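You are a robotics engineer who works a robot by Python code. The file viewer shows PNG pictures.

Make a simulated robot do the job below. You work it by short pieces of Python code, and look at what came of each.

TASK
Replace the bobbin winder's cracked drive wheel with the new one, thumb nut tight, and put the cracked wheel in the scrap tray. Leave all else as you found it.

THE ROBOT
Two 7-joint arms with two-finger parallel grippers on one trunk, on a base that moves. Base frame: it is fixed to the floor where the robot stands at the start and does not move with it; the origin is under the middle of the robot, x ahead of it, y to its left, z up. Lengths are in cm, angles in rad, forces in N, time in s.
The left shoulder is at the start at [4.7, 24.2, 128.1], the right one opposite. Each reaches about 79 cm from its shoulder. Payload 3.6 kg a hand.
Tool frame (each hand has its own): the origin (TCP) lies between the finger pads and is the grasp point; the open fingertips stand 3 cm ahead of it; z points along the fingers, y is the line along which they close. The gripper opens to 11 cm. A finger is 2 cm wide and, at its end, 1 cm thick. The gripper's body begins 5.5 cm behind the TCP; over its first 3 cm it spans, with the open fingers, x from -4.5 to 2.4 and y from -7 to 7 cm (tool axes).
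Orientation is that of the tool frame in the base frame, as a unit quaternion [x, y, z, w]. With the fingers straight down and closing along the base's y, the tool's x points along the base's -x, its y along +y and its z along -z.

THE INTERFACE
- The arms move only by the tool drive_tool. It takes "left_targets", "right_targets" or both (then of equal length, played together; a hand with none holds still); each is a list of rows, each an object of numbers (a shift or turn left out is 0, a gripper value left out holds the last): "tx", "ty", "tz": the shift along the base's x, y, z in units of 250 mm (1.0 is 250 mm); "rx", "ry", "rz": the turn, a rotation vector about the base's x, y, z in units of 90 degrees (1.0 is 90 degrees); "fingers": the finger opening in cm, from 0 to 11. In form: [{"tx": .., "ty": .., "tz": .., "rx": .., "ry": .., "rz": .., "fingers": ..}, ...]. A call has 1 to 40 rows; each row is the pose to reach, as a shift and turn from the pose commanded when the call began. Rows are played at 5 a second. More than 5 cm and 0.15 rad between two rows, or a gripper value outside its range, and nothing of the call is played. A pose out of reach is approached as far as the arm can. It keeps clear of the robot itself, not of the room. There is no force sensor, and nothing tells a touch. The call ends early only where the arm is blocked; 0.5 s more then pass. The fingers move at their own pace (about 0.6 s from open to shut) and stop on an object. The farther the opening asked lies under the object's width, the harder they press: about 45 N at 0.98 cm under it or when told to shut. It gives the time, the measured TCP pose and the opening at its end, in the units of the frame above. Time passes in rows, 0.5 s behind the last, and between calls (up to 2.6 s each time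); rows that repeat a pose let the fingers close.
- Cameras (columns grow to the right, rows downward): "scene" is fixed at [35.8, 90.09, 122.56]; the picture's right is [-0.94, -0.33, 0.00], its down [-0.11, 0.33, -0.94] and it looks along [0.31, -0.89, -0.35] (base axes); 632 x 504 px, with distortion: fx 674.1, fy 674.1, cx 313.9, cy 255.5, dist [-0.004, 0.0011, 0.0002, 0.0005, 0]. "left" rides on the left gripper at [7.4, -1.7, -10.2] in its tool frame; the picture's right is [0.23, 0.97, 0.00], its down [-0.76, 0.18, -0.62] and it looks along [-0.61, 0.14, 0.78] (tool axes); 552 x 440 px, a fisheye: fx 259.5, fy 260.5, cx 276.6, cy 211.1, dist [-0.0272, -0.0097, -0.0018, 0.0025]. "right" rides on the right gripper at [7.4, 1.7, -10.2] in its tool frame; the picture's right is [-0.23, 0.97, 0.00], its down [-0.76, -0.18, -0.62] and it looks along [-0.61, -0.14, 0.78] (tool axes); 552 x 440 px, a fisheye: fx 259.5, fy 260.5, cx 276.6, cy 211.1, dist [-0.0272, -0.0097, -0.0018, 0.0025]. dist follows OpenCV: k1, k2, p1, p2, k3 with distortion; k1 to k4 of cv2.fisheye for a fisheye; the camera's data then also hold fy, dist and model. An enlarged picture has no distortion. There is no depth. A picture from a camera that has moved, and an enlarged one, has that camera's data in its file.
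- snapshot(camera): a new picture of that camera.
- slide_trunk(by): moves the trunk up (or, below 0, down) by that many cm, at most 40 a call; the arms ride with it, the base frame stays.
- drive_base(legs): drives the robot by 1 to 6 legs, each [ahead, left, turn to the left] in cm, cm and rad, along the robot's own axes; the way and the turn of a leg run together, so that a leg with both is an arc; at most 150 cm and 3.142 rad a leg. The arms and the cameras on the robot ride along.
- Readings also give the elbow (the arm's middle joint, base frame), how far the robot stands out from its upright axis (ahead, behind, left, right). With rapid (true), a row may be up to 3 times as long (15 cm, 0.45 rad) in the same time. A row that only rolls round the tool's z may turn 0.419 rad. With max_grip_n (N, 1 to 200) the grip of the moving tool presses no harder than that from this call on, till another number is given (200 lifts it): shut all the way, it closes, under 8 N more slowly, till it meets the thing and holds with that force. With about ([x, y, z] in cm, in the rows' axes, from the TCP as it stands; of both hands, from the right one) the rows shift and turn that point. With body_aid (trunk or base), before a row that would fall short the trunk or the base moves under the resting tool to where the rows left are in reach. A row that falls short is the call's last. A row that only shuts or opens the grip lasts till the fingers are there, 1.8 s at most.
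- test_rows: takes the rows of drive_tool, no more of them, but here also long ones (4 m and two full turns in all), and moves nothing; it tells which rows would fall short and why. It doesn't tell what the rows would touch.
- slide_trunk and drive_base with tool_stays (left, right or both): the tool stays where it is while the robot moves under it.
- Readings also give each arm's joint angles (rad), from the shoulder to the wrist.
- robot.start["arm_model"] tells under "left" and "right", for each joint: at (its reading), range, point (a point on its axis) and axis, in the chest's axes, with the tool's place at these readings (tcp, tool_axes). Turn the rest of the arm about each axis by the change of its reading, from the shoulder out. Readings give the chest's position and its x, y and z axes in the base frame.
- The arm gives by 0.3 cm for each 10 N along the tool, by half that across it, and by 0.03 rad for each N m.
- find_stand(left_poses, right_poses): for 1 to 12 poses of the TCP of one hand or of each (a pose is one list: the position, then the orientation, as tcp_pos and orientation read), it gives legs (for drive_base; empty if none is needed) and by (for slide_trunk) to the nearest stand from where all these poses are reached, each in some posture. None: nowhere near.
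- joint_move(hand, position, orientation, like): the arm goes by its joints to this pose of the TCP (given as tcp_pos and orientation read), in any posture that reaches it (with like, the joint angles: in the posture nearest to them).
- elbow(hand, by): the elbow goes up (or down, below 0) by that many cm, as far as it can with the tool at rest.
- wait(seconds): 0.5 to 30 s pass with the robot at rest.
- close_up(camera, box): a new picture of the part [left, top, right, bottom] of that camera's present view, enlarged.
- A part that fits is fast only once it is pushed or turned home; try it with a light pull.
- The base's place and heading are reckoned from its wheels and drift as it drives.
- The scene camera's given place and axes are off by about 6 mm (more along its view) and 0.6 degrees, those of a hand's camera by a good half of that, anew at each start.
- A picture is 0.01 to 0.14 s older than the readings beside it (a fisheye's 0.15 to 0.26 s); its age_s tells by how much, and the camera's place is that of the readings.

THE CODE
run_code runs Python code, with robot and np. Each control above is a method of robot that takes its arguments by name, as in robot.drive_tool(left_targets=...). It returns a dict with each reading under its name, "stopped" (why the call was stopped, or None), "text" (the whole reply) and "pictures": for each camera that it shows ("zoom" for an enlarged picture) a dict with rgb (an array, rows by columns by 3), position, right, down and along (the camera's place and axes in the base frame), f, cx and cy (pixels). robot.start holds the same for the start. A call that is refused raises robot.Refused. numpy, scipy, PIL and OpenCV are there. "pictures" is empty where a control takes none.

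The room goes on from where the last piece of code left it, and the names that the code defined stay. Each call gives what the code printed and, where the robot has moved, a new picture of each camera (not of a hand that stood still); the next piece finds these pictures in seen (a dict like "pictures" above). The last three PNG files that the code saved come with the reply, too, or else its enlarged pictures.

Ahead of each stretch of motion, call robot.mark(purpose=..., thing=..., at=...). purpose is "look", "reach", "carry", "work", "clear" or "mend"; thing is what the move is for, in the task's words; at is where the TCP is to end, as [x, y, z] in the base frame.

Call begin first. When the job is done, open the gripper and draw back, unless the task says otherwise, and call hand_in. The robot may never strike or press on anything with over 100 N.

Request:
begin()

```text
The code runs in /workdir/runs/start0.
t: 0.0
left_tcp_pos: [33.81, 32.41, 105.3]
left_orientation: [-0.001, 1.0, 0.0, 0.0]
left_width: 11.01
left_joint angles: [0.874, 1.276, -0.852, 2.281, 2.096, -2.07, 1.62]
left_elbow: [13.78, 53.29, 121.6]
right_tcp_pos: [28.33, 3.4, 103.13]
right_orientation: [0.0, 1.0, 0.0, -0.001]
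right_width: 11.01
right_joint angles: [1.566, 0.096, -1.705, 2.025, -2.26, 1.782, -1.756]
right_elbow: [35.71, -24.37, 125.42]
trunk travel left (down, up): [-39.6, 36.7]
robot x, y, heading: [-0.23, 0.03, 0.003]
stands out: [42.4, 27.0, 60.7, 30.8]
chest position: [2.73, 0.0, 128.17]
chest axes: [[0.9971, 0.0, -0.0758], [0.0, 1.0, -0.0002], [0.0758, 0.0002, 0.9971]]
at 0 s; pictures: scene, right, left
```

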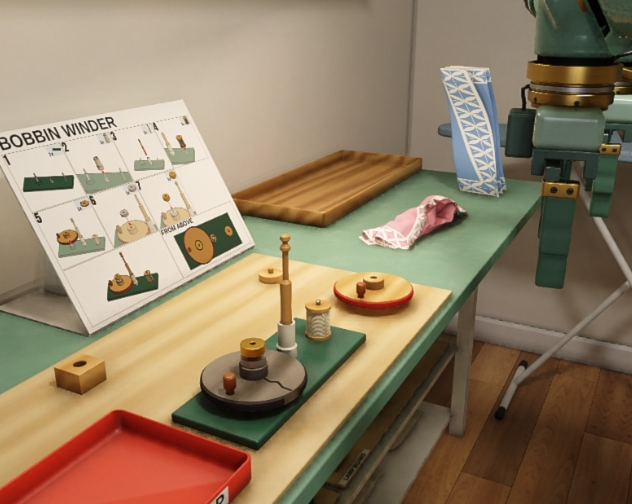

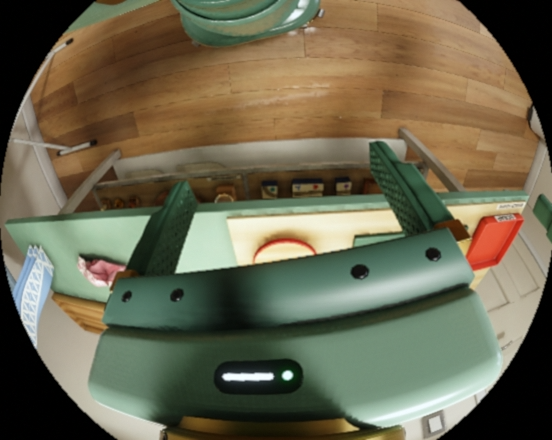

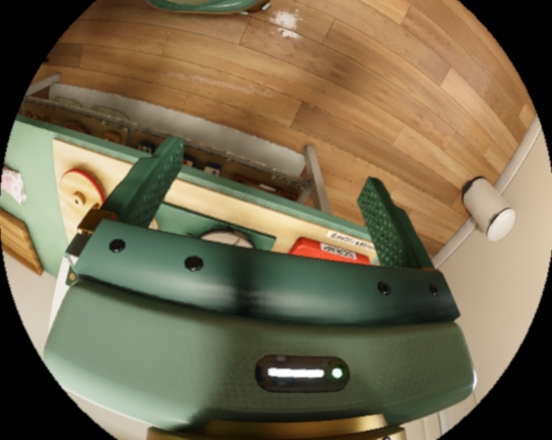

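```python
from PIL import Image
import os
print(robot.start.keys())
print(robot.start['arm_model'])
def save(p,name): Image.fromarray(p['rgb']).save(name)
r=robot.close_up(camera='scene',box=[0,90,260,340]); save(r['pictures']['zoom'],'sheet.png'); print(r['text'])
r=robot.close_up(camera='scene',box=[160,220,380,450]); save(r['pictures']['zoom'],'winder.png'); z_w=r['pictures']['zoom']
r=robot.close_up(camera='scene',box=[240,220,430,340]); save(r['pictures']['zoom'],'new.png'); z_n=r['pictures']['zoom']
print({k:v for k,v in z_n.items() if k!='rgb'}, z_n['rgb'].shape)
print({k:v for k,v in robot.start['pictures']['scene'].items() if k!='rgb'})
print({k:v for k,v in robot.start['pictures']['left'].items() if k!='rgb'})
```

```text
dict_keys(['stopped', 'text', 't', 'left_tcp_pos', 'left_orientation', 'left_width', 'left_joint angles', 'left_elbow', 'right_tcp_pos', 'right_orientation', 'right_width', 'right_joint angles', 'right_elbow', 'trunk travel left (down, up)', 'robot x, y, heading', 'stands out', 'chest position', 'chest axes', 'pictures', 'arm_model'])
{'left': {'at': [0.87476, 1.27653, -0.85207, 2.28184, 2.09649, -2.07048, 1.61984], 'range': [[-1.15192, 2.96706], [-0.40143, 2.56563], [-2.56563, 2.56563], [0.03491, 2.51327], [-2.86234, 2.86234], [-2.86234, 2.86234], [-3.00197, 3.00197]], 'point': [[1.95, 17.34, 0.03], [1.95, 24.15, 0.03], [4.03, 33.1, -1.71], [11.74, 53.37, -5.64], [19.55, 47.79, -4.54], [31.17, 32.32, -1.52], [31.59, 32.32, -7.0]], 'axis': [[0.0, -1.0, -0.0002], [0.6409, -0.0001, 0.7676], [-0.2226, -0.9571, 0.1857], [0.0014, -0.1908, -0.9816], [-0.5934, 0.79, -0.1544], [-0.9003, 0.0416, 0.4333], [-0.0757, -0.0001, 0.9971]], 'slides': [False, False, False, False, False, False, False], 'tcp': [32.61, 32.32, -20.46], 'tool_axes': [[-0.9971, -0.001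, -0.0757], [-0.001, 1.0, 0.0], [0.0757, 0.0001, -0.9971]]}, 'right': {'at': [1.56626, 0.09599, -1.70571, 2.02458, -2.26003, 1.7825, -1.75528], 'range': [[-1.15192, 2.96706], [-0.40143, 2.56563], [-2.56563, 2.56563], [0.03491, 2.51327], [-2.86234, 2.86234], [-2.86234, 2.86234], [-3.00197, 3.00197]], 'point': [[1.95, -17.39, 0.02], [1.95, -24.2, 0.02], [11.26, -25.09, -0.02], [33.28, -24.31, -0.51], [32.77, -14.74, -1.79], [25.89, 3.44, -4.12], [26.31, 3.44, -9.61]], 'axis': [[0.0, -1.0, -0.0002], [-0.0042, 0.0002, -1.0], [0.9954, -0.0959, -0.0042], [0.0171, 0.1336, 0.9909], [-0.3514, 0.9286, -0.1192], [-0.8107, 0.1595, -0.5633], [0.0759, 0.0004, -0.9971]], 'slides': [False, False, False, False, False, False, False], 'tcp': [27.33, 3.45, -23.07], 'tool_axes': [[-0.9971, 0.0005, -0.0759], [0.0005, 1.0, 0.0005], [0.0759, 0.0004, -0.9971]]}}
2.01 times; it has an f, cx and cy of its own
{'position': array([ 35.8 ,  90.09, 122.56]), 'right': array([-0.944 , -0.3299,  0.    ]), 'down': array([-0.1143,  0.3272, -0.938 ]), 'along': array([ 0.3095, -0.8855, -0.3466]), 'f': 2241.8, 'cx': 245.8, 'cy': 170.6, 'age_s': 0.092} (504, 632, 3)
{'position': array([ 35.8 ,  90.09, 122.56]), 'right': array([-0.944 , -0.3299,  0.    ]), 'down': array([-0.1143,  0.3272, -0.938 ]), 'along': array([ 0.3095, -0.8855, -0.3466]), 'f': 674.1, 'cx': 313.9, 'cy': 255.5, 'fy': 674.1, 'dist': array([-0.004 ,  0.0011,  0.0002,  0.0005,  0.    ]), 'model': 'radial', 'age_s': 0.092}
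{'position': array([ 26.44,  30.57, 115.48]), 'right': array([-0.228 ,  0.9736, -0.001 ]), 'down': array([0.7618, 0.1791, 0.6226]), 'along': array([ 0.6063,  0.1413, -0.7825]), 'f': 259.5, 'cx': 276.6, 'cy': 211.1, 'fy': 260.5, 'dist': array([-0.0272, -0.0097, -0.0018,  0.0025]), 'model': 'fisheye', 'age_s': 0.179}
at 0 s; pictures: sheet.png, winder.png, new.png
```

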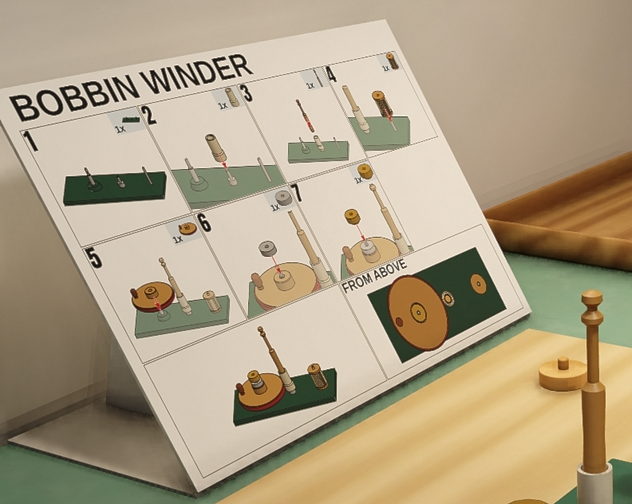

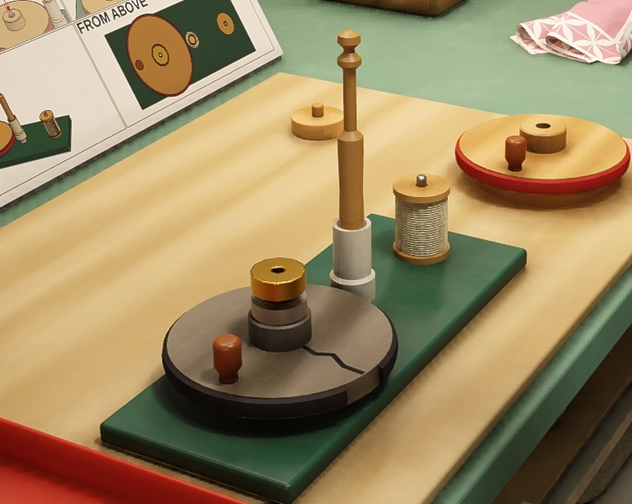

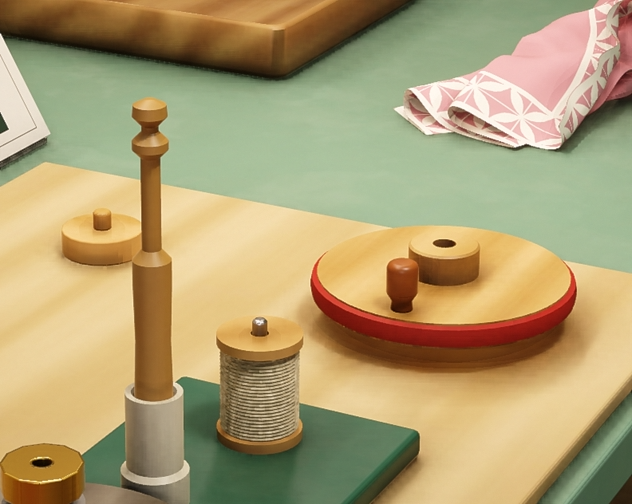

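```python
r=robot.close_up(camera='scene',box=[95,165,200,249]); save(r['pictures']['zoom'],'sheet67.png')
r=robot.close_up(camera='scene',box=[30,180,135,264]); save(r['pictures']['zoom'],'sheet5.png')
r=robot.close_up(camera='scene',box=[200,330,310,418]); save(r['pictures']['zoom'],'hub.png'); z_h=r['pictures']['zoom']
```

```text
at 0 s; pictures: sheet67.png, sheet5.png, hub.png
```

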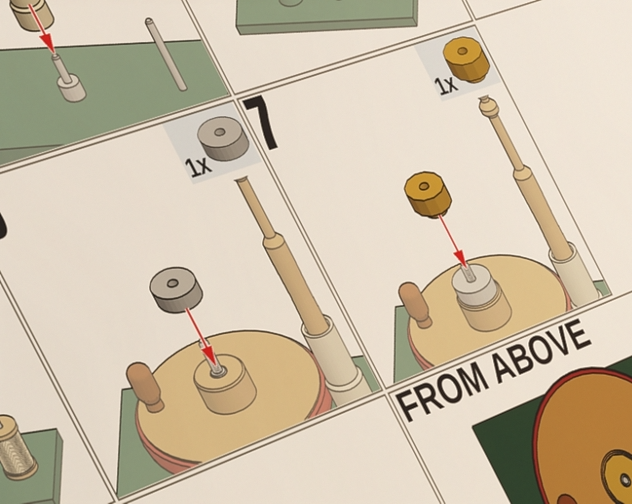

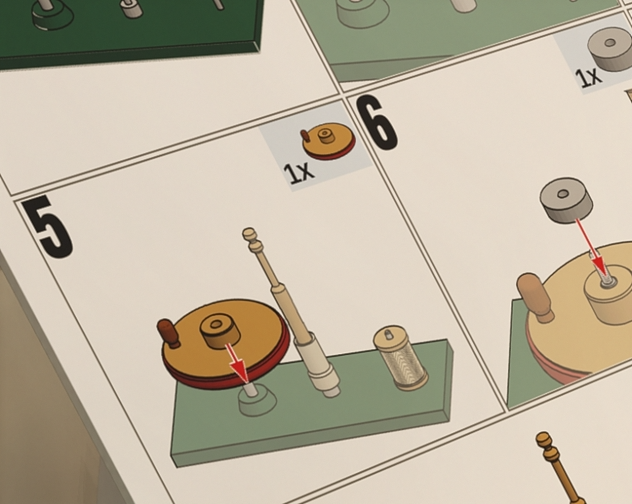

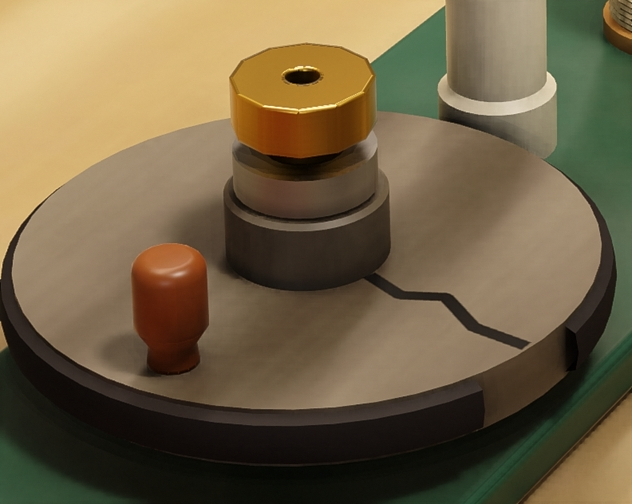

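```python
r=robot.close_up(camera='scene',box=[90,210,250,310]); save(r['pictures']['zoom'],'sheetF.png')
r=robot.close_up(camera='scene',box=[35,330,140,414]); save(r['pictures']['zoom'],'block.png'); z_b=r['pictures']['zoom']
r=robot.close_up(camera='scene',box=[0,300,256,504]); save(r['pictures']['zoom'],'tray.png'); z_t=r['pictures']['zoom']
```

```text
at 0 s; pictures: sheetF.png, block.png, tray.png
```

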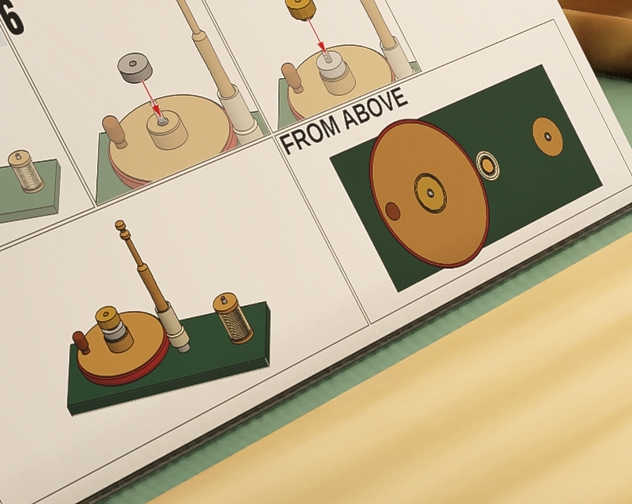

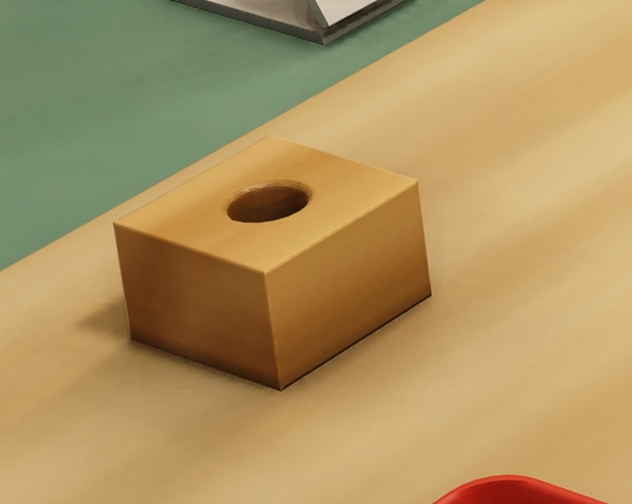

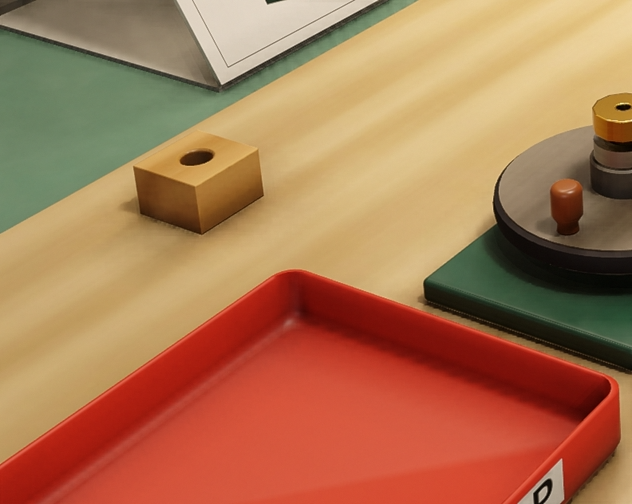

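```python
import cv2
def ray(p,u,v):
    m=p.get('model')
    if m=='fisheye':
        K=np.array([[p['f'],0,p['cx']],[0,p.get('fy',p['f']),p['cy']],[0,0,1]])
        xd=(u-p['cx'])/p['f']; yd=(v-p['cy'])/p['fy']; td=np.hypot(xd,yd); k=p['dist']; t=td
        for i in range(30):
            t2=t*t; t=t-(t*(1+k[0]*t2+k[1]*t2**2+k[2]*t2**3+k[3]*t2**4)-td)/(1+3*k[0]*t2+5*k[1]*t2**2+7*k[2]*t2**3+9*k[3]*t2**4)
        s=np.sin(t)/max(td,1e-9); d=np.array([xd*s,yd*s,np.cos(t)])
    elif m=='radial':
        K=np.array([[p['f'],0,p['cx']],[0,p['fy'],p['cy']],[0,0,1]])
        q=cv2.undistortPoints(np.array([[[u,v]]],float),K,np.array(p['dist']))[0,0]; d=np.array([q[0],q[1],1])
    else:
        d=np.array([(u-p['cx'])/p['f'],(v-p['cy'])/p.get('fy',p['f']),1])
    w=d[0]*p['right']+d[1]*p['down']+d[2]*p['along']
    return np.array(p['position'],float), w/np.linalg.norm(w)
def proj(p,X):
    X=np.atleast_2d(X)-p['position']; c=np.stack([X@p['right'],X@p['down'],X@p['along']],1)
    m=p.get('model')
    if m=='fisheye':
        r=np.hypot(c[:,0],c[:,1]); t=np.arctan2(r,c[:,2]); k=p['dist']; t2=t*t
        td=t*(1+k[0]*t2+k[1]*t2**2+k[2]*t2**3+k[3]*t2**4); s=td/np.maximum(r,1e-9)
        return np.stack([c[:,0]*s*p['f']+p['cx'],c[:,1]*s*p['fy']+p['cy']],1)
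    x=c[:,0]/c[:,2]; y=c[:,1]/c[:,2]
    if m=='radial':
        k=p['dist']; r2=x*x+y*y; s=1+k[0]*r2+k[1]*r2*r2
        x,y=x*s+2*k[2]*x*y+k[3]*(r2+2*x*x), y*s+k[2]*(r2+2*y*y)+2*k[3]*x*y
    return np.stack([x*p['f']+p['cx'],y*p.get('fy',p['f'])+p['cy']],1)
def tri(*rs):
    A=np.zeros((3,3));b=np.zeros(3)
    for o,d in rs:
        M=np.eye(3)-np.outer(d,d);A+=M;b+=M@o
    X=np.linalg.solve(A,b)
    return X.round(2),[round(float(np.linalg.norm(np.cross(X-o,d))),2) for o,d in rs]
def onz(p,u,v,z):
    o,d=ray(p,u,v); return (o+d*(z-o[2])/d[2]).round(2)
S0=robot.start['pictures']['scene'];L0=robot.start['pictures']['left'];R0=robot.start['pictures']['right']
r=robot.close_up(camera='right',box=[210,170,410,300]); zr=r['pictures']['zoom']; save(zr,'zr.png')
r=robot.close_up(camera='left',box=[30,110,290,290]); zl=r['pictures']['zoom']; save(zl,'zl.png')
r=robot.close_up(camera='left',box=[230,180,400,290]); zl2=r['pictures']['zoom']; save(zl2,'zl2.png')
print(zr['rgb'].shape)
```

```text
(552, 552, 3)
at 0 s; pictures: zr.png, zl.png, zl2.png
```

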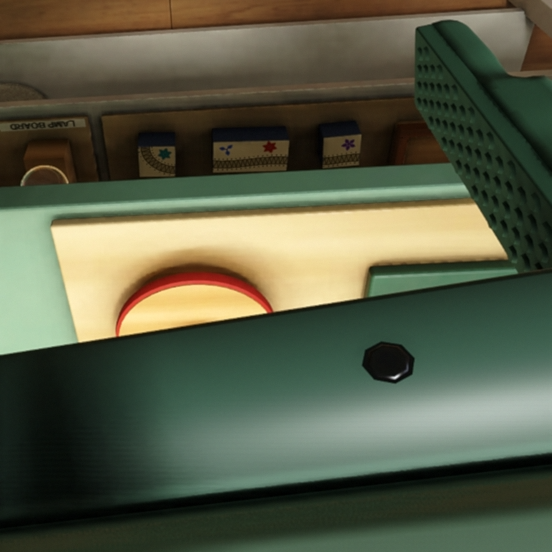

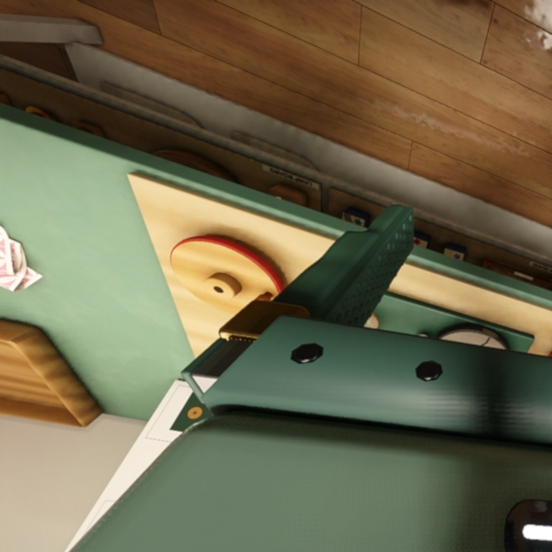

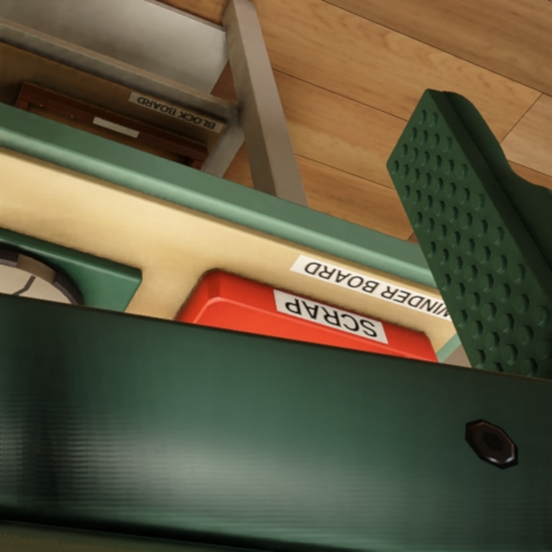

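```python
print('board corner',tri(ray(S0,452,291),ray(zr,51,221),ray(zl,128,174)))
print('board corner',tri(ray(zr,51,221),ray(zl,128,174)))
print('new hole',tri(ray(z_n,444,243),ray(zl,218,290)))
print('base NR',tri(ray(z_w,526,251),ray(zr,371,267)))
print('base NL',tri(ray(z_w,290,490),ray(zl2,141,269)))
print('base NL',tri(ray(z_w,290,490),ray(zl,533,336)))
r=robot.close_up(camera='scene',box=[380,260,485,344]); z_c=r['pictures']['zoom']; save(z_c,'corner.png')
r=robot.close_up(camera='scene',box=[318,250,423,334]); z_n2=r['pictures']['zoom']; save(z_n2,'new2.png')
r=robot.close_up(camera='scene',box=[220,225,345,325]); z_p=r['pictures']['zoom']; save(z_p,'pin.png')
```

```text
board corner (array([46.87, -9.86, 79.97]), [0.75, 0.52, 0.49])
board corner (array([45.9 , -9.14, 80.76]), [0.13, 0.13])
new hole (array([58.61, -3.27, 83.4 ]), [0.28, 0.28])
base NR (array([55.5 , 11.73, 81.11]), [0.56, 0.56])
base NL (array([59.64, 38.06, 80.93]), [0.45, 0.45])
base NL (array([59.77, 37.96, 80.95]), [0.32, 0.32])
at 0 s; pictures: corner.png, new2.png, pin.png
```

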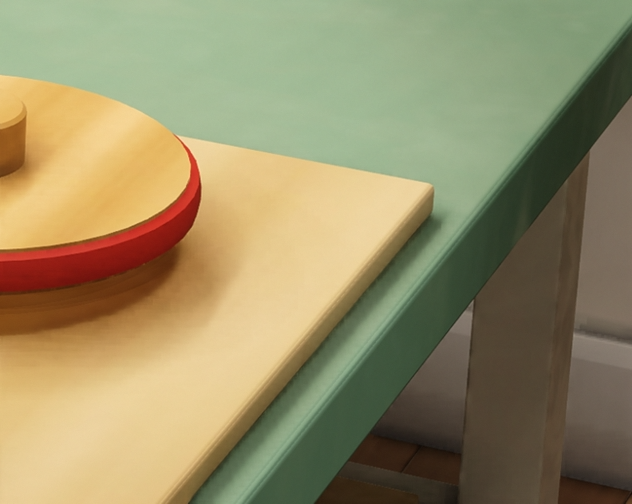

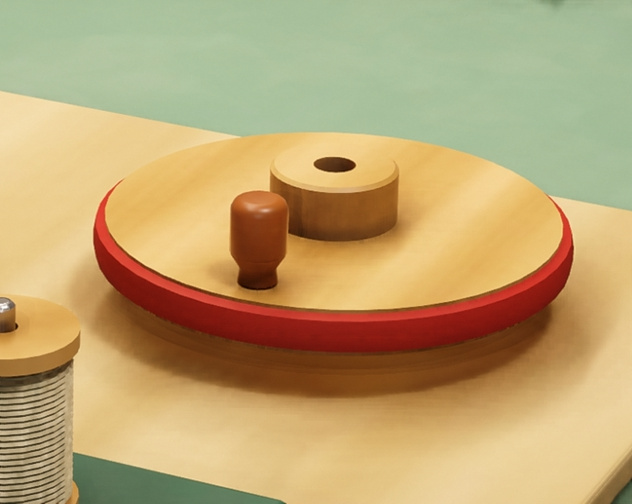

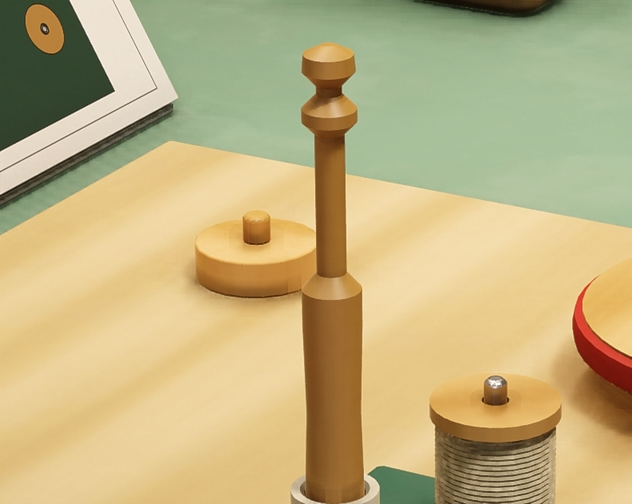

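```python
zb=81.0
for n,(u,v) in dict(NR=(526,251),NL=(290,490),FL=(101,427),FR=(372,214)).items(): print(n,onz(z_w,u,v,zb))
def height(p,u,v,xy):
    o,d=ray(p,u,v); t=((np.array(xy)-o[:2])@d[:2])/(d[:2]@d[:2]); X=o+t*d; return X.round(2), round(t,1)
NR=onz(z_w,526,251,zb);NL=onz(z_w,290,490,zb);FL=onz(z_w,101,427,zb);FR=onz(z_w,372,214,zb)
mL=(NL+FL)/2;mR=(NR+FR)/2; print(mL,mR)
print('base bottom',height(z_w,101,444,FL[:2]))
def online(p,u,v):
    o,d=ray(p,u,v); a=mR[:2]; e=(mL-mR)[:2]
    t,s=np.linalg.solve(np.array([d[:2],-e]).T,a-o[:2]); return (o+t*d).round(2), round(t,2)
print('nut top',online(z_h,302,76)); print('spindle top',online(z_w,348,33)); print('spool pin',online(z_w,422,178))
print('block',[onz(z_b,u,v,79.6) for u,v in [(132,340),(281,390),(432,295)]])
print('pin holder', onz(z_p,257,275,79.6))
print('tray',[onz(z_t,u,v,82) for u,v in [(290,268),(620,378)]])
```

```text
NR [56.14 10.67 81.  ]
NL [60.1 37.7 81. ]
FL [71.   36.08 81.  ]
FR [66.96  8.88 81.  ]
[65.55 36.89 81.  ] [61.55   9.775 81.   ]
base bottom (array([71.06, 36.12, 80.03]), np.float64(77.2))
nut top (array([64.39, 29.02, 87.34]), np.float64(76.07))
spindle top (array([63.3 , 21.65, 97.85]), np.float64(77.79))
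spool pin (array([62.06, 13.2 , 86.12]), np.float64(89.05))
block [array([88.37, 33.6 , 79.6 ]), array([84.37, 34.17, 79.6 ]), array([83.73, 30.14, 79.6 ])]
pin holder [77.14 -6.28 79.6 ]
tray [array([76.31, 38.29, 82.  ]), array([59.52, 40.6 , 82.  ])]
at 0 s; pictures: none, as the robot has not moved
```

```python
from scipy.spatial.transform import Rotation as Rot
r=robot.close_up(camera='scene',box=[400,20,632,300]); z_g=r['pictures']['zoom']; save(z_g,'grip.png')
def Rdown(yaw): # yaw 0: tool x along -x
    return Rot.from_euler('z',yaw,degrees=True)*Rot.from_quat([0,1,0,0])
def pose(p,yaw): return list(map(float,p))+list(map(float,Rdown(yaw).as_quat()))
for yaws in ([-54,-99,-144],[36,81,126]):
  P=[pose([64.4,29,89.3],y) for y in yaws]+[pose([64.4,29,100],yaws[1]),pose([68,50,87],yaws[1]),pose([58.6,-3.3,85],yaws[1]),pose([58.6,-3.3,100],yaws[1])]
  print(robot.find_stand(left_poses=P)['text'])
  print(robot.find_stand(left_poses=P+[pose([86,32,86],yaws[1]),pose([77,-6,85],yaws[1])])['text'])
```

```text
legs: [[15.0, 7.5, 0.0], [0.0, 0.0, -0.262]]
by: -10.0
legs: [[22.5, -7.5, 0.0], [0.0, 0.0, -0.262]]
by: -20.0
legs: [[15.0, 7.5, 0.0], [0.0, 0.0, -0.262]]
by: -10.0
legs: [[22.5, 0.0, 0.0], [0.0, 0.0, -0.524]]
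by: -10.0
at 0 s; pictures: scene, grip.png
```

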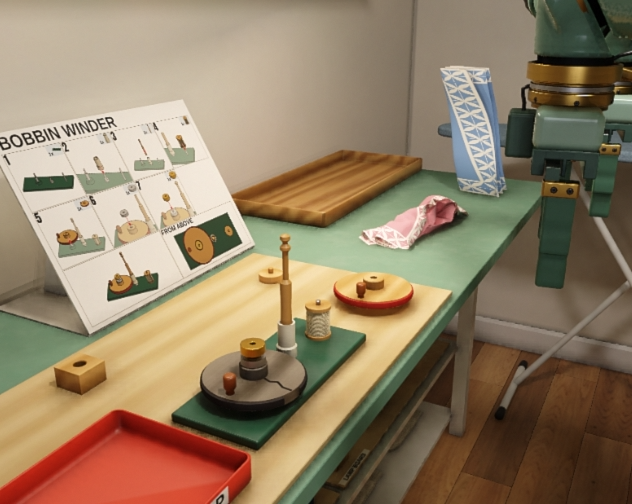

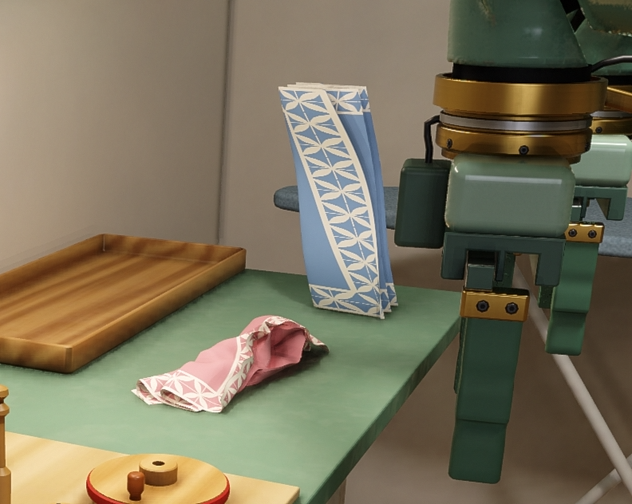

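```python
for z in (0,10,20): print('base front',z,onz(R0,250,46,z),onz(L0,205,12,z))
print('table edge',onz(R0,200,203,78.5),onz(R0,340,197,78.5),onz(L0,250,198,78.5))
for z in (0,10,20): print('shelf',z,onz(R0,260,144,z),onz(L0,220,132,z))
print('leg',tri(ray(R0,402,130),ray(L0,308,146)), onz(S0,457,435,0), onz(R0,118,152,0),onz(L0,308,146,0))
AM=robot.start['arm_model']
def fk(side,q):
    m=AM[side]; T=np.eye(4); Ts=[]
    for i in range(7):
        R=Rot.from_rotvec(np.array(m['axis'][i])*(q[i]-m['at'][i])).as_matrix(); p=np.array(m['point'][i])
        A=np.eye(4);A[:3,:3]=R;A[:3,3]=p-R@p; Ts.append((T@np.r_[p,1])[:3]); T=T@A
    E=np.eye(4);E[:3,:3]=np.array(m['tool_axes']).T;E[:3,3]=m['tcp']
    return T@E,Ts
from scipy.optimize import least_squares
def ik(side,C,p,Rm,q0):
    rg=np.array(AM[side]['range'])
    def f(q):
        T=C@fk(side,q)[0]
        return np.r_[T[:3,3]-p,30*Rot.from_matrix(T[:3,:3]@Rm.T).as_rotvec(),0.05*(q-q0)]
    s=least_squares(f,np.clip(q0,rg[:,0]+.031,rg[:,1]-.031),bounds=(rg[:,0]+.03,rg[:,1]-.03))
    return s.x,np.linalg.norm(s.fun[:6])
def chest(x,y,h,dz):
    C=np.eye(4);C[:3,:3]=np.array(robot.start['chest axes']).T;C[:3,3]=np.array(robot.start['chest position'])+[0,0,dz]
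    B=np.eye(4);B[:3,:3]=Rot.from_euler('z',h).as_matrix();B[:3,3]=[x,y,0];return B@C
for st in [(15,7.5,-.262,-10),(15,7.5,-.262,0),(14,5,-.147,-5),(14,2,-.147,-10)]:
    C=chest(*st); q=np.array(AM['left']['at']); print(st)
    for p,yw in [([60,30,105],-30),([64.4,29,100],-98),([64.4,29,89.3],-143),([64.4,29,89.3],-53),([75,28,84],-98),([69,50,87],-98),([69,30,103],-98),([58.6,-3.3,103],-98),([58.6,-3.3,85.5],-98)]:
        q,e=ik('left',C,np.array(p),Rdown(yw).as_matrix(),q); print('  ',p,yw,q.round(2),round(e,2),(C@np.r_[fk('left',q)[1][3],1])[:3].round(0))
```

```text
base front 0 [21.78 -6.26  0.  ] [18.7  -2.39  0.  ]
base front 10 [21.7  -5.25 10.  ] [19.37  0.47 10.  ]
base front 20 [21.63 -4.24 20.  ] [20.04  3.32 20.  ]
table edge [ 43.36 -13.66  78.5 ] [47.6   9.96 78.5 ] [53.31 32.02 78.5 ]
shelf 0 [ 67.96 -13.79   0.  ] [75.25 14.12  0.  ]
shelf 10 [ 63.81 -12.12  10.  ] [71.03 15.54 10.  ]
shelf 20 [ 59.67 -10.45  20.  ] [66.8  16.97 20.  ]
leg (array([73.24, 57.06,  0.1 ]), [0.04, 0.04]) [ 51.97 -88.37   0.  ] [ 49.2  -90.63  -0.  ] [73.24 57.09  0.  ]
(15, 7.5, -0.262, -10)
   [60, 30, 105] -30 [ 1.28  1.2  -0.93  2.11  2.54 -2.43  1.54] 0.0 [ 46.  53. 115.]
   [64.4, 29, 100] -98 [ 0.89  0.94 -0.54  1.95  2.55 -2.83  0.53] 0.0 [ 48.  49. 106.]
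   [64.4, 29, 89.3] -143 [ 0.5   0.68 -0.26  1.89  2.11 -2.83 -0.51] 0.0 [43. 45. 97.]
   [64.4, 29, 89.3] -53 [ 0.57  0.82 -0.43  1.89  1.96 -2.49  0.87] 0.0 [ 44.  48. 100.]
   [75, 28, 84] -98 [ 0.8   0.58 -0.5   1.29  1.54 -2.2  -0.43] 0.0 [ 49.  40. 100.]
   [69, 50, 87] -98 [ 0.39  1.   -0.08  1.42  1.74 -2.17 -0.78] 0.0 [ 40.  53. 103.]
   [69, 30, 103] -98 [ 1.23  1.   -0.87  1.73  2.39 -2.52  0.17] 0.0 [ 50.  49. 112.]
   [58.6, -3.3, 103] -98 [ 1.48  0.18 -1.24  1.57  2.3  -2.39  0.78] 0.0 [ 56.  24. 114.]
   [58.6, -3.3, 85.5] -98 [ 1.12  0.17 -1.29  1.47  1.73 -2.07  0.44] 0.0 [ 53.  25. 103.]
(15, 7.5, -0.262, 0)
   [60, 30, 105] -30 [ 0.89  1.18 -0.82  2.12  2.1  -2.15  1.3 ] 0.0 [ 44.  54. 120.]
   [64.4, 29, 100] -98 [ 0.72  0.97 -0.66  1.9   1.94 -2.24  0.01] 0.0 [ 45.  50. 114.]
   [64.4, 29, 89.3] -143 [ 0.53  0.85 -0.66  1.73  1.56 -1.94 -1.06] 0.0 [ 43.  48. 109.]
   [64.4, 29, 89.3] -53 [ 0.52  0.85 -0.65  1.73  1.56 -1.95  0.51] 0.0 [ 43.  48. 109.]
   [75, 28, 84] -98 [ 0.81  0.57 -0.76  1.02  1.38 -1.71 -0.71] 0.0 [ 49.  39. 109.]
   [69, 50, 87] -98 [ 0.5   1.06 -0.57  1.21  1.63 -1.59 -1.04] 0.0 [ 41.  53. 114.]
   [69, 30, 103] -98 [ 1.02  1.   -0.91  1.72  2.   -2.14 -0.13] 0.0 [ 48.  50. 118.]
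   [58.6, -3.3, 103] -98 [ 1.28  0.19 -1.29  1.55  1.97 -2.19  0.6 ] 0.0 [ 55.  25. 118.]
   [58.6, -3.3, 85.5] -98 [ 1.01  0.13 -1.41  1.25  1.48 -1.73  0.19] 0.0 [ 51.  24. 110.]
(14, 5, -0.147, -5)
   [60, 30, 105] -30 [ 1.14  1.04 -0.91  1.98  2.31 -2.37  1.34] 0.0 [ 42.  51. 116.]
   [64.4, 29, 100] -98 [ 0.83  0.72 -0.51  1.78  2.29 -2.83  0.3 ] 0.0 [ 43.  45. 107.]
   [64.4, 29, 89.3] -143 [ 0.54  0.49 -0.28  1.66  1.66 -2.58 -0.98] 0.0 [39. 40. 99.]
   [64.4, 29, 89.3] -53 [ 0.57  0.56 -0.37  1.66  1.67 -2.48  0.58] 0.0 [ 39.  41. 101.]
   [75, 28, 84] -98 [ 0.92  0.39 -0.58  0.91  1.29 -1.91 -0.78] 0.0 [ 47.  35. 105.]
   [69, 50, 87] -98 [ 0.69  0.83 -0.36  1.09  1.52 -1.96 -1.06] 0.0 [ 40.  48. 107.]
   [69, 30, 103] -98 [ 1.2   0.84 -0.93  1.55  2.14 -2.35 -0.11] 0.0 [ 46.  46. 115.]
   [58.6, -3.3, 103] -98 [ 1.39  0.11 -1.28  1.48  2.11 -2.27  0.56] 0.0 [ 52.  24. 116.]
   [58.6, -3.3, 85.5] -98 [ 1.09  0.08 -1.38  1.28  1.6  -1.86  0.19] 0.0 [ 49.  24. 107.]
(14, 2, -0.147, -10)
   [60, 30, 105] -30 [ 1.29  1.12 -0.93  1.95  2.51 -2.48  1.36] 0.0 [ 41.  50. 114.]
   [64.4, 29, 100] -98 [ 0.98  0.86 -0.59  1.78  2.47 -2.83  0.32] 0.0 [ 44.  45. 107.]
   [64.4, 29, 89.3] -143 [ 0.6   0.6  -0.26  1.72  2.01 -2.83 -0.74] 0.0 [40. 40. 97.]
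   [64.4, 29, 89.3] -53 [ 0.67  0.74 -0.44  1.72  1.92 -2.51  0.68] 0.0 [ 40.  43. 100.]
   [75, 28, 84] -98 [ 0.95  0.5  -0.59  1.04  1.46 -2.08 -0.68] 0.0 [ 47.  35. 102.]
   [69, 50, 87] -98 [ 0.76  0.91 -0.36  1.09  1.64 -2.08 -1.03] 0.0 [ 40.  47. 104.]
   [69, 30, 103] -98 [ 1.35  0.91 -0.99  1.54  2.3  -2.43 -0.09] 0.0 [ 46.  45. 113.]
   [58.6, -3.3, 103] -98 [ 1.55  0.21 -1.32  1.58  2.29 -2.27  0.6 ] 0.0 [ 53.  24. 116.]
   [58.6, -3.3, 85.5] -98 [ 1.18  0.2  -1.38  1.48  1.76 -1.97  0.31] 0.0 [ 50.  24. 105.]
at 0 s; pictures: none, as the robot has not moved
```

```python
C=chest(14,8,-.40,0); q=np.array(AM['left']['at'])
for p,yw in [([60,30,105],-30),([64.4,29,100],-98),([64.4,29,89.3],-153),([64.4,29,89.3],-43),([76,31,83],-98),([75,24,83],-98),([69,50,87],-98),([69,30,103],-98),([58.6,-3.3,103],-98),([58.6,-3.3,85.5],-98)]:
    q,e=ik('left',C,np.array(p),Rdown(yw).as_matrix(),q); print('  ',p,yw,q.round(2),round(e,2),(C@np.r_[fk('left',q)[1][3],1])[:3].round(0))
robot.mark(purpose='reach',thing='thumb nut',at=[64.4,29.0,89.4])
r=robot.drive_base(legs=[[12.6,10.7,-0.40]]); print(r['text']); last=r
```

```text
[60, 30, 105] -30 [ 0.8   1.45 -0.82  2.2   2.05 -1.89  1.19] 0.0 [ 45.  55. 125.]
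   [64.4, 29, 100] -98 [ 0.69  1.26 -0.76  1.98  1.91 -1.91 -0.09] 0.0 [ 47.  52. 120.]
   [64.4, 29, 89.3] -153 [ 0.51  1.13 -0.8   1.81  1.59 -1.65 -1.22] 0.0 [ 46.  50. 115.]
   [64.4, 29, 89.3] -43 [ 0.52  1.13 -0.81  1.81  1.6  -1.65  0.7 ] 0.0 [ 46.  50. 115.]
   [76, 31, 83] -98 [ 0.75  0.8  -0.83  1.04  1.51 -1.54 -0.77] 0.0 [ 51.  41. 111.]
   [75, 24, 83] -98 [ 0.78  0.71 -0.88  1.1   1.47 -1.6  -0.6 ] 0.0 [ 51.  39. 110.]
   [69, 50, 87] -98 [ 0.44  1.34 -0.83  1.29  1.83 -1.26 -1.09] 0.0 [ 44.  54. 120.]
   [69, 30, 103] -98 [ 0.97  1.24 -0.93  1.81  2.01 -1.96 -0.17] 0.0 [ 49.  51. 122.]
   [58.6, -3.3, 103] -98 [ 1.32  0.38 -1.34  1.67  2.   -2.11  0.64] 0.0 [ 58.  25. 119.]
   [58.6, -3.3, 85.5] -98 [ 1.03  0.3  -1.43  1.37  1.52 -1.69  0.28] 0.0 [ 53.  25. 111.]
t: 1.9
left_tcp_pos: [58.4, 24.43, 105.24]
left_orientation: [0.199, 0.98, 0.001, -0.001]
left_width: 11.01
left_joint angles: [0.874, 1.276, -0.853, 2.281, 2.098, -2.072, 1.62]
left_elbow: [48.64, 51.63, 121.59]
right_tcp_pos: [41.9, 0.04, 103.11]
right_orientation: [0.202, 0.979, 0.0, 0.0]
right_width: 11.01
right_joint angles: [1.566, 0.096, -1.705, 2.023, -2.26, 1.782, -1.756]
right_elbow: [37.76, -28.58, 125.0]
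trunk travel left (down, up): [-39.6, 36.7]
robot x, y, heading: [14.5, 8.07, -0.402]
stands out: [42.5, 29.3, 60.7, 30.8]
chest position: [17.21, 6.92, 128.22]
chest axes: [[0.9166, -0.3923, -0.0765], [0.3935, 0.9193, -0.0004], [0.0705, -0.0297, 0.9971]]
at 2 s; pictures: scene, right, left
```

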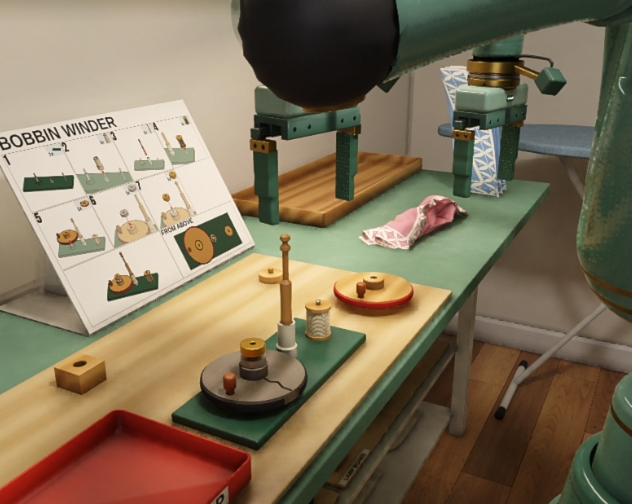

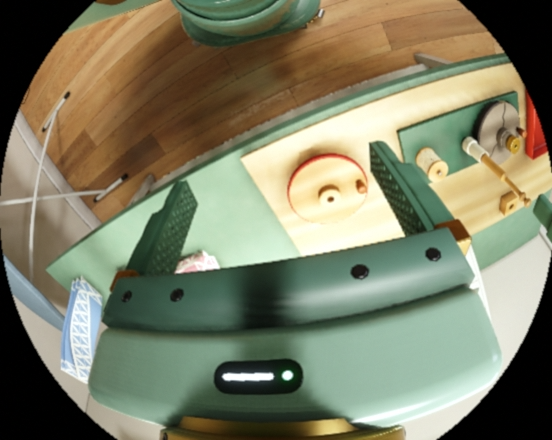

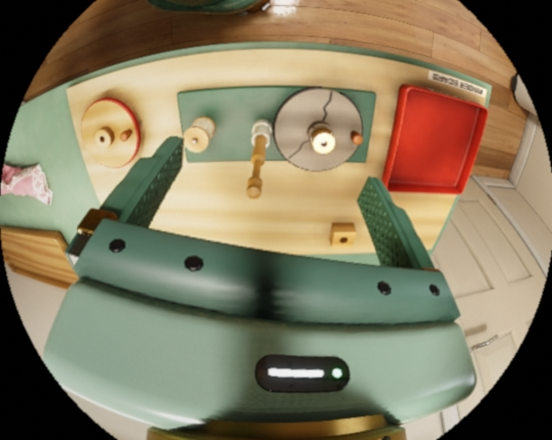

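```python
L1=seen['left'];R1=seen['right'];S1=seen['scene']
def cu(cam,box,name):
    p=robot.close_up(camera=cam,box=[float(b) for b in box])['pictures']['zoom']; save(p,name); return p
a1=cu('left',[235,80,375,210],'a1.png'); a2=cu('right',[450,90,552,210],'a2.png'); a3=cu('right',[280,140,380,240],'a3.png')
```

```text
at 2 s; pictures: a1.png, a2.png, a3.png
```

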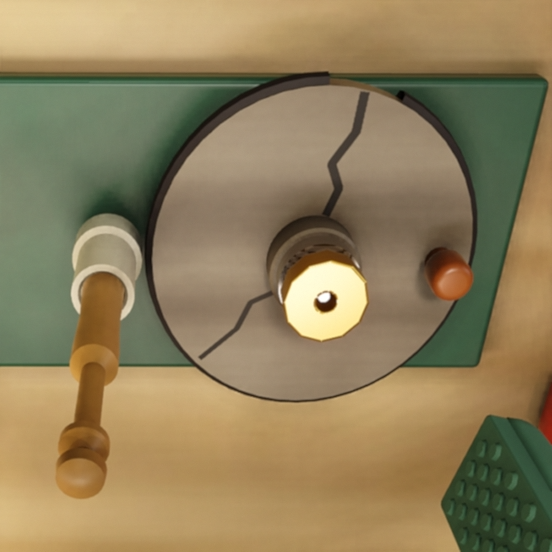

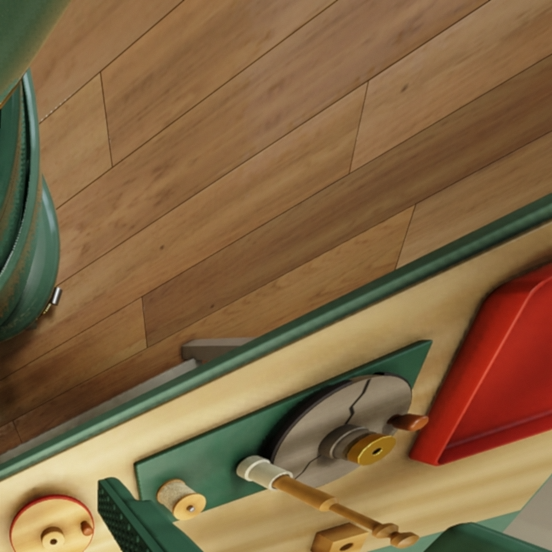

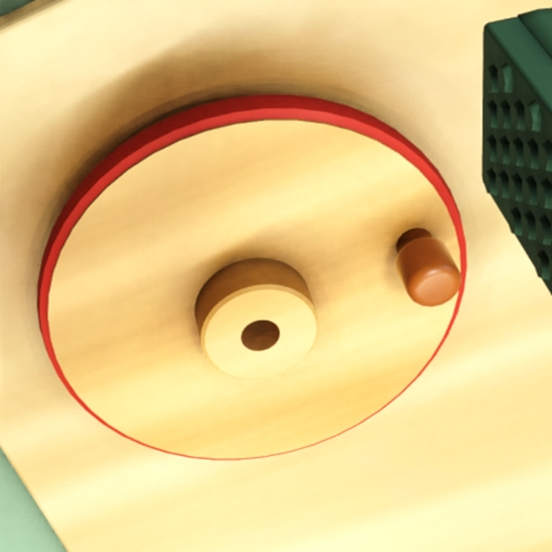

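```python
a4=cu('left',[70,90,160,180],'a4.png'); a5=cu('scene',[230,70,420,230],'a5.png'); a6=cu('scene',[420,30,600,200],'a6.png')
```

```text
at 2 s; pictures: a4.png, a5.png, a6.png
```

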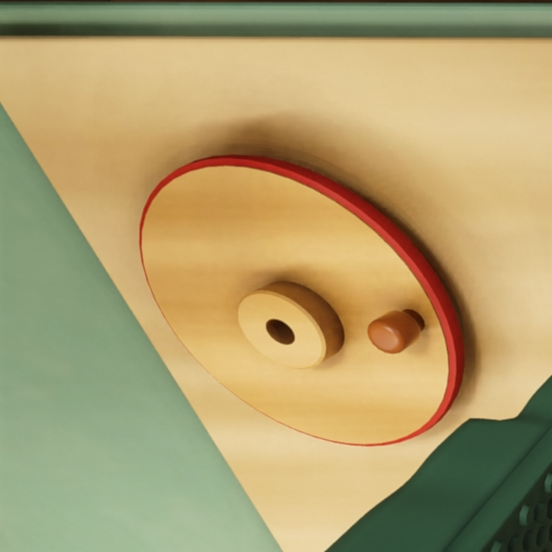

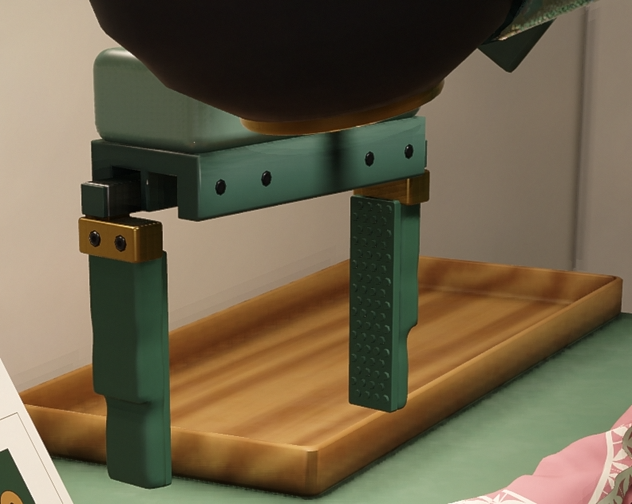

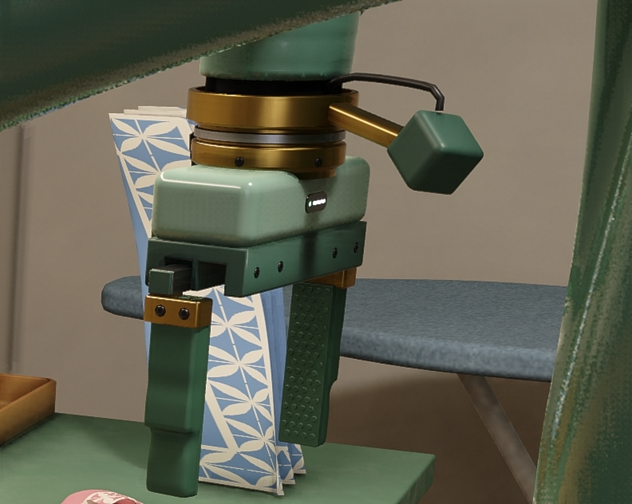

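```python
print('nut L,R',tri(ray(a1,325.5,300),ray(a2,376,451)))
print('nut L,S',tri(ray(a1,325.5,300),ray(z_h,302,76)))
print('nut R,S',tri(ray(a2,376,451),ray(z_h,302,76)))
print('bob L,R',tri(ray(a1,80,480),ray(a2,414,539)))
print('bob L,S',tri(ray(a1,80,480),ray(z_p,329,47)))
print('new L,R',tri(ray(a4,280,331.5),ray(a3,260.5,335)))
print('new L,S',tri(ray(a4,280,331.5),ray(z_n2,334.5,164)))
print('new R,S',tri(ray(a3,260.5,335),ray(z_n2,334.5,164)))
def toolT(r,side='left'):
    T=np.eye(4);T[:3,:3]=Rot.from_quat(r[side+'_orientation']).as_matrix();T[:3,3]=r[side+'_tcp_pos'];return T
T1=toolT(last)
def t2b(T,P): return np.atleast_2d(P)@T[:3,:3].T+T[:3,3]
def b2t(T,P): return (np.atleast_2d(P)-T[:3,3])@T[:3,:3]
def ontool(p,T,u,v,ax,val):
    o,d=ray(p,u,v); o=b2t(T,o)[0]; d=d@T[:3,:3]; return (o+d*(val-o[ax])/d[ax]).round(2)
for n,(u,v) in dict(railA=(197,221),railAt=(197,155),railB=(425,168),railBt=(425,116)).items(): print(n,ontool(a5,T1,u,v,0,2.4))
for n,(u,v) in dict(tipN=(171,484),tipF=(391,411),goldN=(163,261)).items(): print(n,ontool(a5,T1,u,v,0,1.0))
b1=cu('left',[140,120,210,190],'b1.png'); b2=cu('left',[345,160,415,230],'b2.png'); b3=cu('left',[295,110,345,160],'b3.png')
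```

```text
nut L,R (array([63.62, 29.12, 87.88]), [0.04, 0.04])
nut L,S (array([64.1 , 29.21, 87.38]), [0.21, 0.21])
nut R,S (array([64.09, 29.51, 87.55]), [0.1, 0.1])
bob L,R (array([62.11, 22.  , 98.43]), [0.16, 0.16])
bob L,S (array([62.96, 21.77, 97.86]), [0.26, 0.26])
new L,R (array([57.08, -1.71, 84.79]), [0.06, 0.06])
new L,S (array([57.83, -2.13, 84.2 ]), [0.61, 0.61])
new R,S (array([58.11, -1.93, 83.96]), [0.39, 0.39])
railA [ 2.4   6.83 -5.6 ]
railAt [ 2.4   6.79 -7.53]
railB [ 2.4  -3.98 -5.88]
railBt [ 2.4  -3.92 -7.59]
tipN [1.   6.74 2.88]
tipF [ 1.   -4.14  2.74]
goldN [ 1.    6.9  -4.22]
at 2 s; pictures: b1.png, b2.png, b3.png
```

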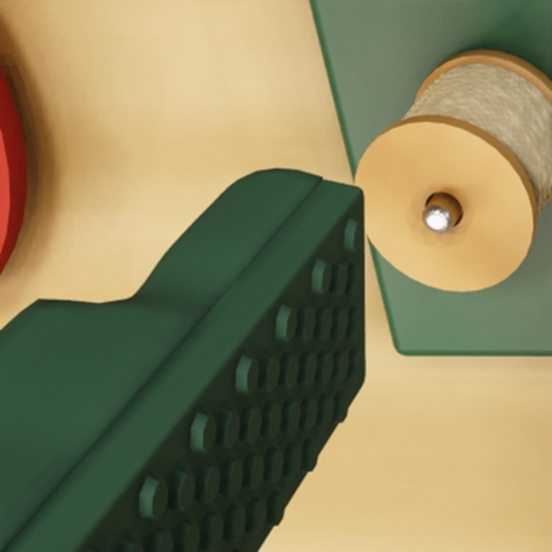

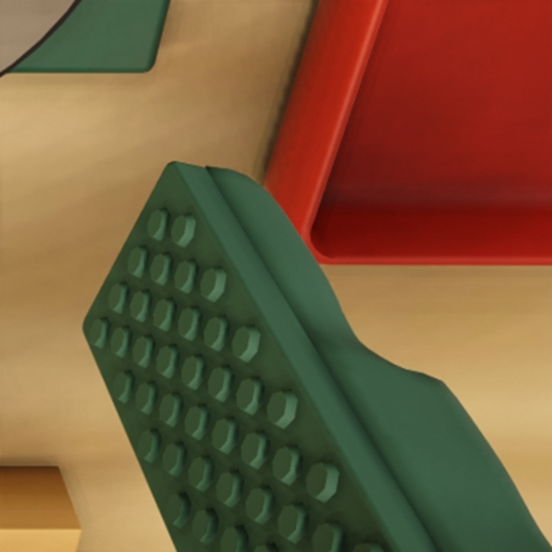

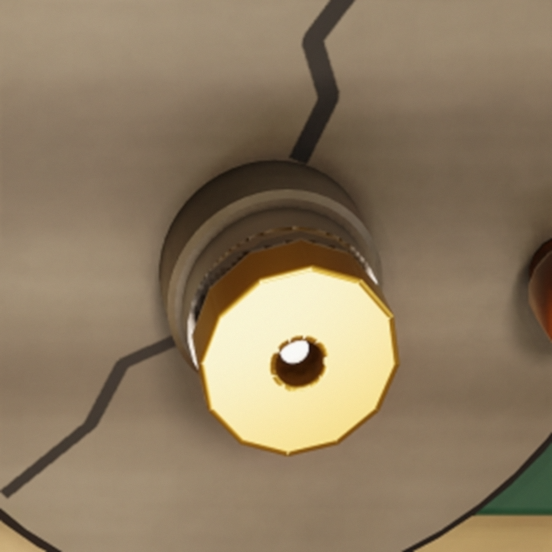

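```python
tips=np.array([[1,-5.5,3],[-1,-5.5,3]]);print(proj(b1,t2b(T1,tips)),'obs',(360,187),(365,385))
tips=np.array([[1,5.5,3],[-1,5.5,3]]);print(proj(b2,t2b(T1,tips)),'obs',(170,162),(83,327))
print(b2t(T1,L1['position']), L1['right']@T1[:3,:3], L1['down']@T1[:3,:3], L1['along']@T1[:3,:3])
# commanded pose tracker
def yaw_of(R):
    x=-R[:3,0]; return np.degrees(np.arctan2(x[1],x[0]))
print(yaw_of(T1))
cmd={'p':np.array(last['left_tcp_pos'],float),'yaw':yaw_of(T1),'w':11.0}
def rows_for(wps,step=3.5,astep=8.0,ease=True):
    # wps: list of (pos,yaw,width[,nrows]); straight segments from the commanded pose
    rows=[];p0=cmd['p'].copy();y0=cmd['yaw'];pp=p0.copy();py=y0;pw=cmd['w']
    for wp in wps:
        p,y,w=np.array(wp[0],float),wp[1],wp[2]
        n=max(1,int(np.ceil(np.linalg.norm(p-pp)/step-1e-6)),int(np.ceil(abs(y-py)/astep-1e-6)))
        if len(wp)>3: n=max(n,wp[3])
        for i in range(1,n+1):
            s=i/n;d=(pp+(p-pp)*s-p0)/25;a=(py+(y-py)*s-y0)
            a=(a+180)%360-180
            rows.append(dict(tx=float(d[0]),ty=float(d[1]),tz=float(d[2]),rz=float(a/90),fingers=float(w if w==0 or pw==0 else pw+(w-pw)*s)))
        pp,py,pw=p,y,w
    return rows,(pp,py,pw)
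def go(wps,step=3.5,astep=8.0,**kw):
    global last
    rows,end=rows_for(wps,step,astep)
    r=robot.drive_tool(left_targets=rows,**kw); last=r
    cmd['p'],cmd['yaw'],cmd['w']=end[0].copy(),end[1],end[2]
    T=toolT(r); dy=(yaw_of(T)-cmd['yaw']+180)%360-180
    print('rows',len(rows),'t',r['t'],'stopped',r['stopped'],'pos',r['left_tcp_pos'],'err',(T[:3,3]-cmd['p']).round(2),'yaw',round(cmd['yaw']+dy,2),'dyaw',round(dy,2),'z axis',T[:3,2].round(4),'w',r['left_width'],'q',r['left_joint angles'])
    if r['stopped']: print(r['text'])
    return r
rows,_=rows_for([([63.9,29.3,103],-98,4.6)])
print(robot.test_rows(left_targets=rows)['text'])
robot.mark(purpose='reach',thing='thumb nut',at=[63.9,29.3,89.6])
r=go([([63.9,29.3,103],-98,4.6)]); print(r['pictures'].keys()); print(r['text'])
```

```text
[[380.20004179 195.38508002]
 [380.69993229 391.40777074]] obs (360, 187) (365, 385)
[[159.33711457 161.06931171]
 [ 69.58666784 330.43703491]] obs (170, 162) (83, 327)
[[  7.34510946  -1.67325658 -10.23533484]] [0.22538699 0.97435779 0.00245341] [-0.7615443   0.17767218 -0.62322069] [-0.60767136  0.13865205  0.78198682]
-22.956858555163336
every row is in reach
rows 10 t 4.5 stopped None pos [63.73, 29.33, 103.04] err [-0.17  0.03  0.04] yaw -98.28 dyaw -0.28 z axis [-2.8e-03  2.0e-04 -1.0e+00] w 4.59 q [0.672, 1.311, -0.672, 2.059, 2.009, -1.983, -0.021]
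dict_keys([])
t: 4.5
left_tcp_pos: [63.73, 29.33, 103.04]
left_orientation: [0.756, 0.654, -0.001, -0.001]
left_width: 4.59
left_joint angles: [0.672, 1.311, -0.672, 2.059, 2.009, -1.983, -0.021]
left_elbow: [46.75, 53.04, 121.67]
right_tcp_pos: [41.91, 0.06, 103.02]
right_orientation: [0.202, 0.979, 0.0, 0.0]
right_width: 11.01
right_joint angles: [1.566, 0.096, -1.705, 2.025, -2.26, 1.782, -1.756]
right_elbow: [37.92, -28.25, 125.13]
left joints allow a turn about the tool's z of: [3.316, -2.967]
trunk travel left (down, up): [-39.6, 36.7]
robot x, y, heading: [14.47, 8.06, -0.4]
stands out: [42.9, 29.3, 61.2, 30.8]
chest position: [16.92, 6.95, 128.32]
chest axes: [[0.9171, -0.3915, -0.0759], [0.3926, 0.9197, -0.0002], [0.0698, -0.0296, 0.9971]]
at 4 s; pictures: scene, left
```

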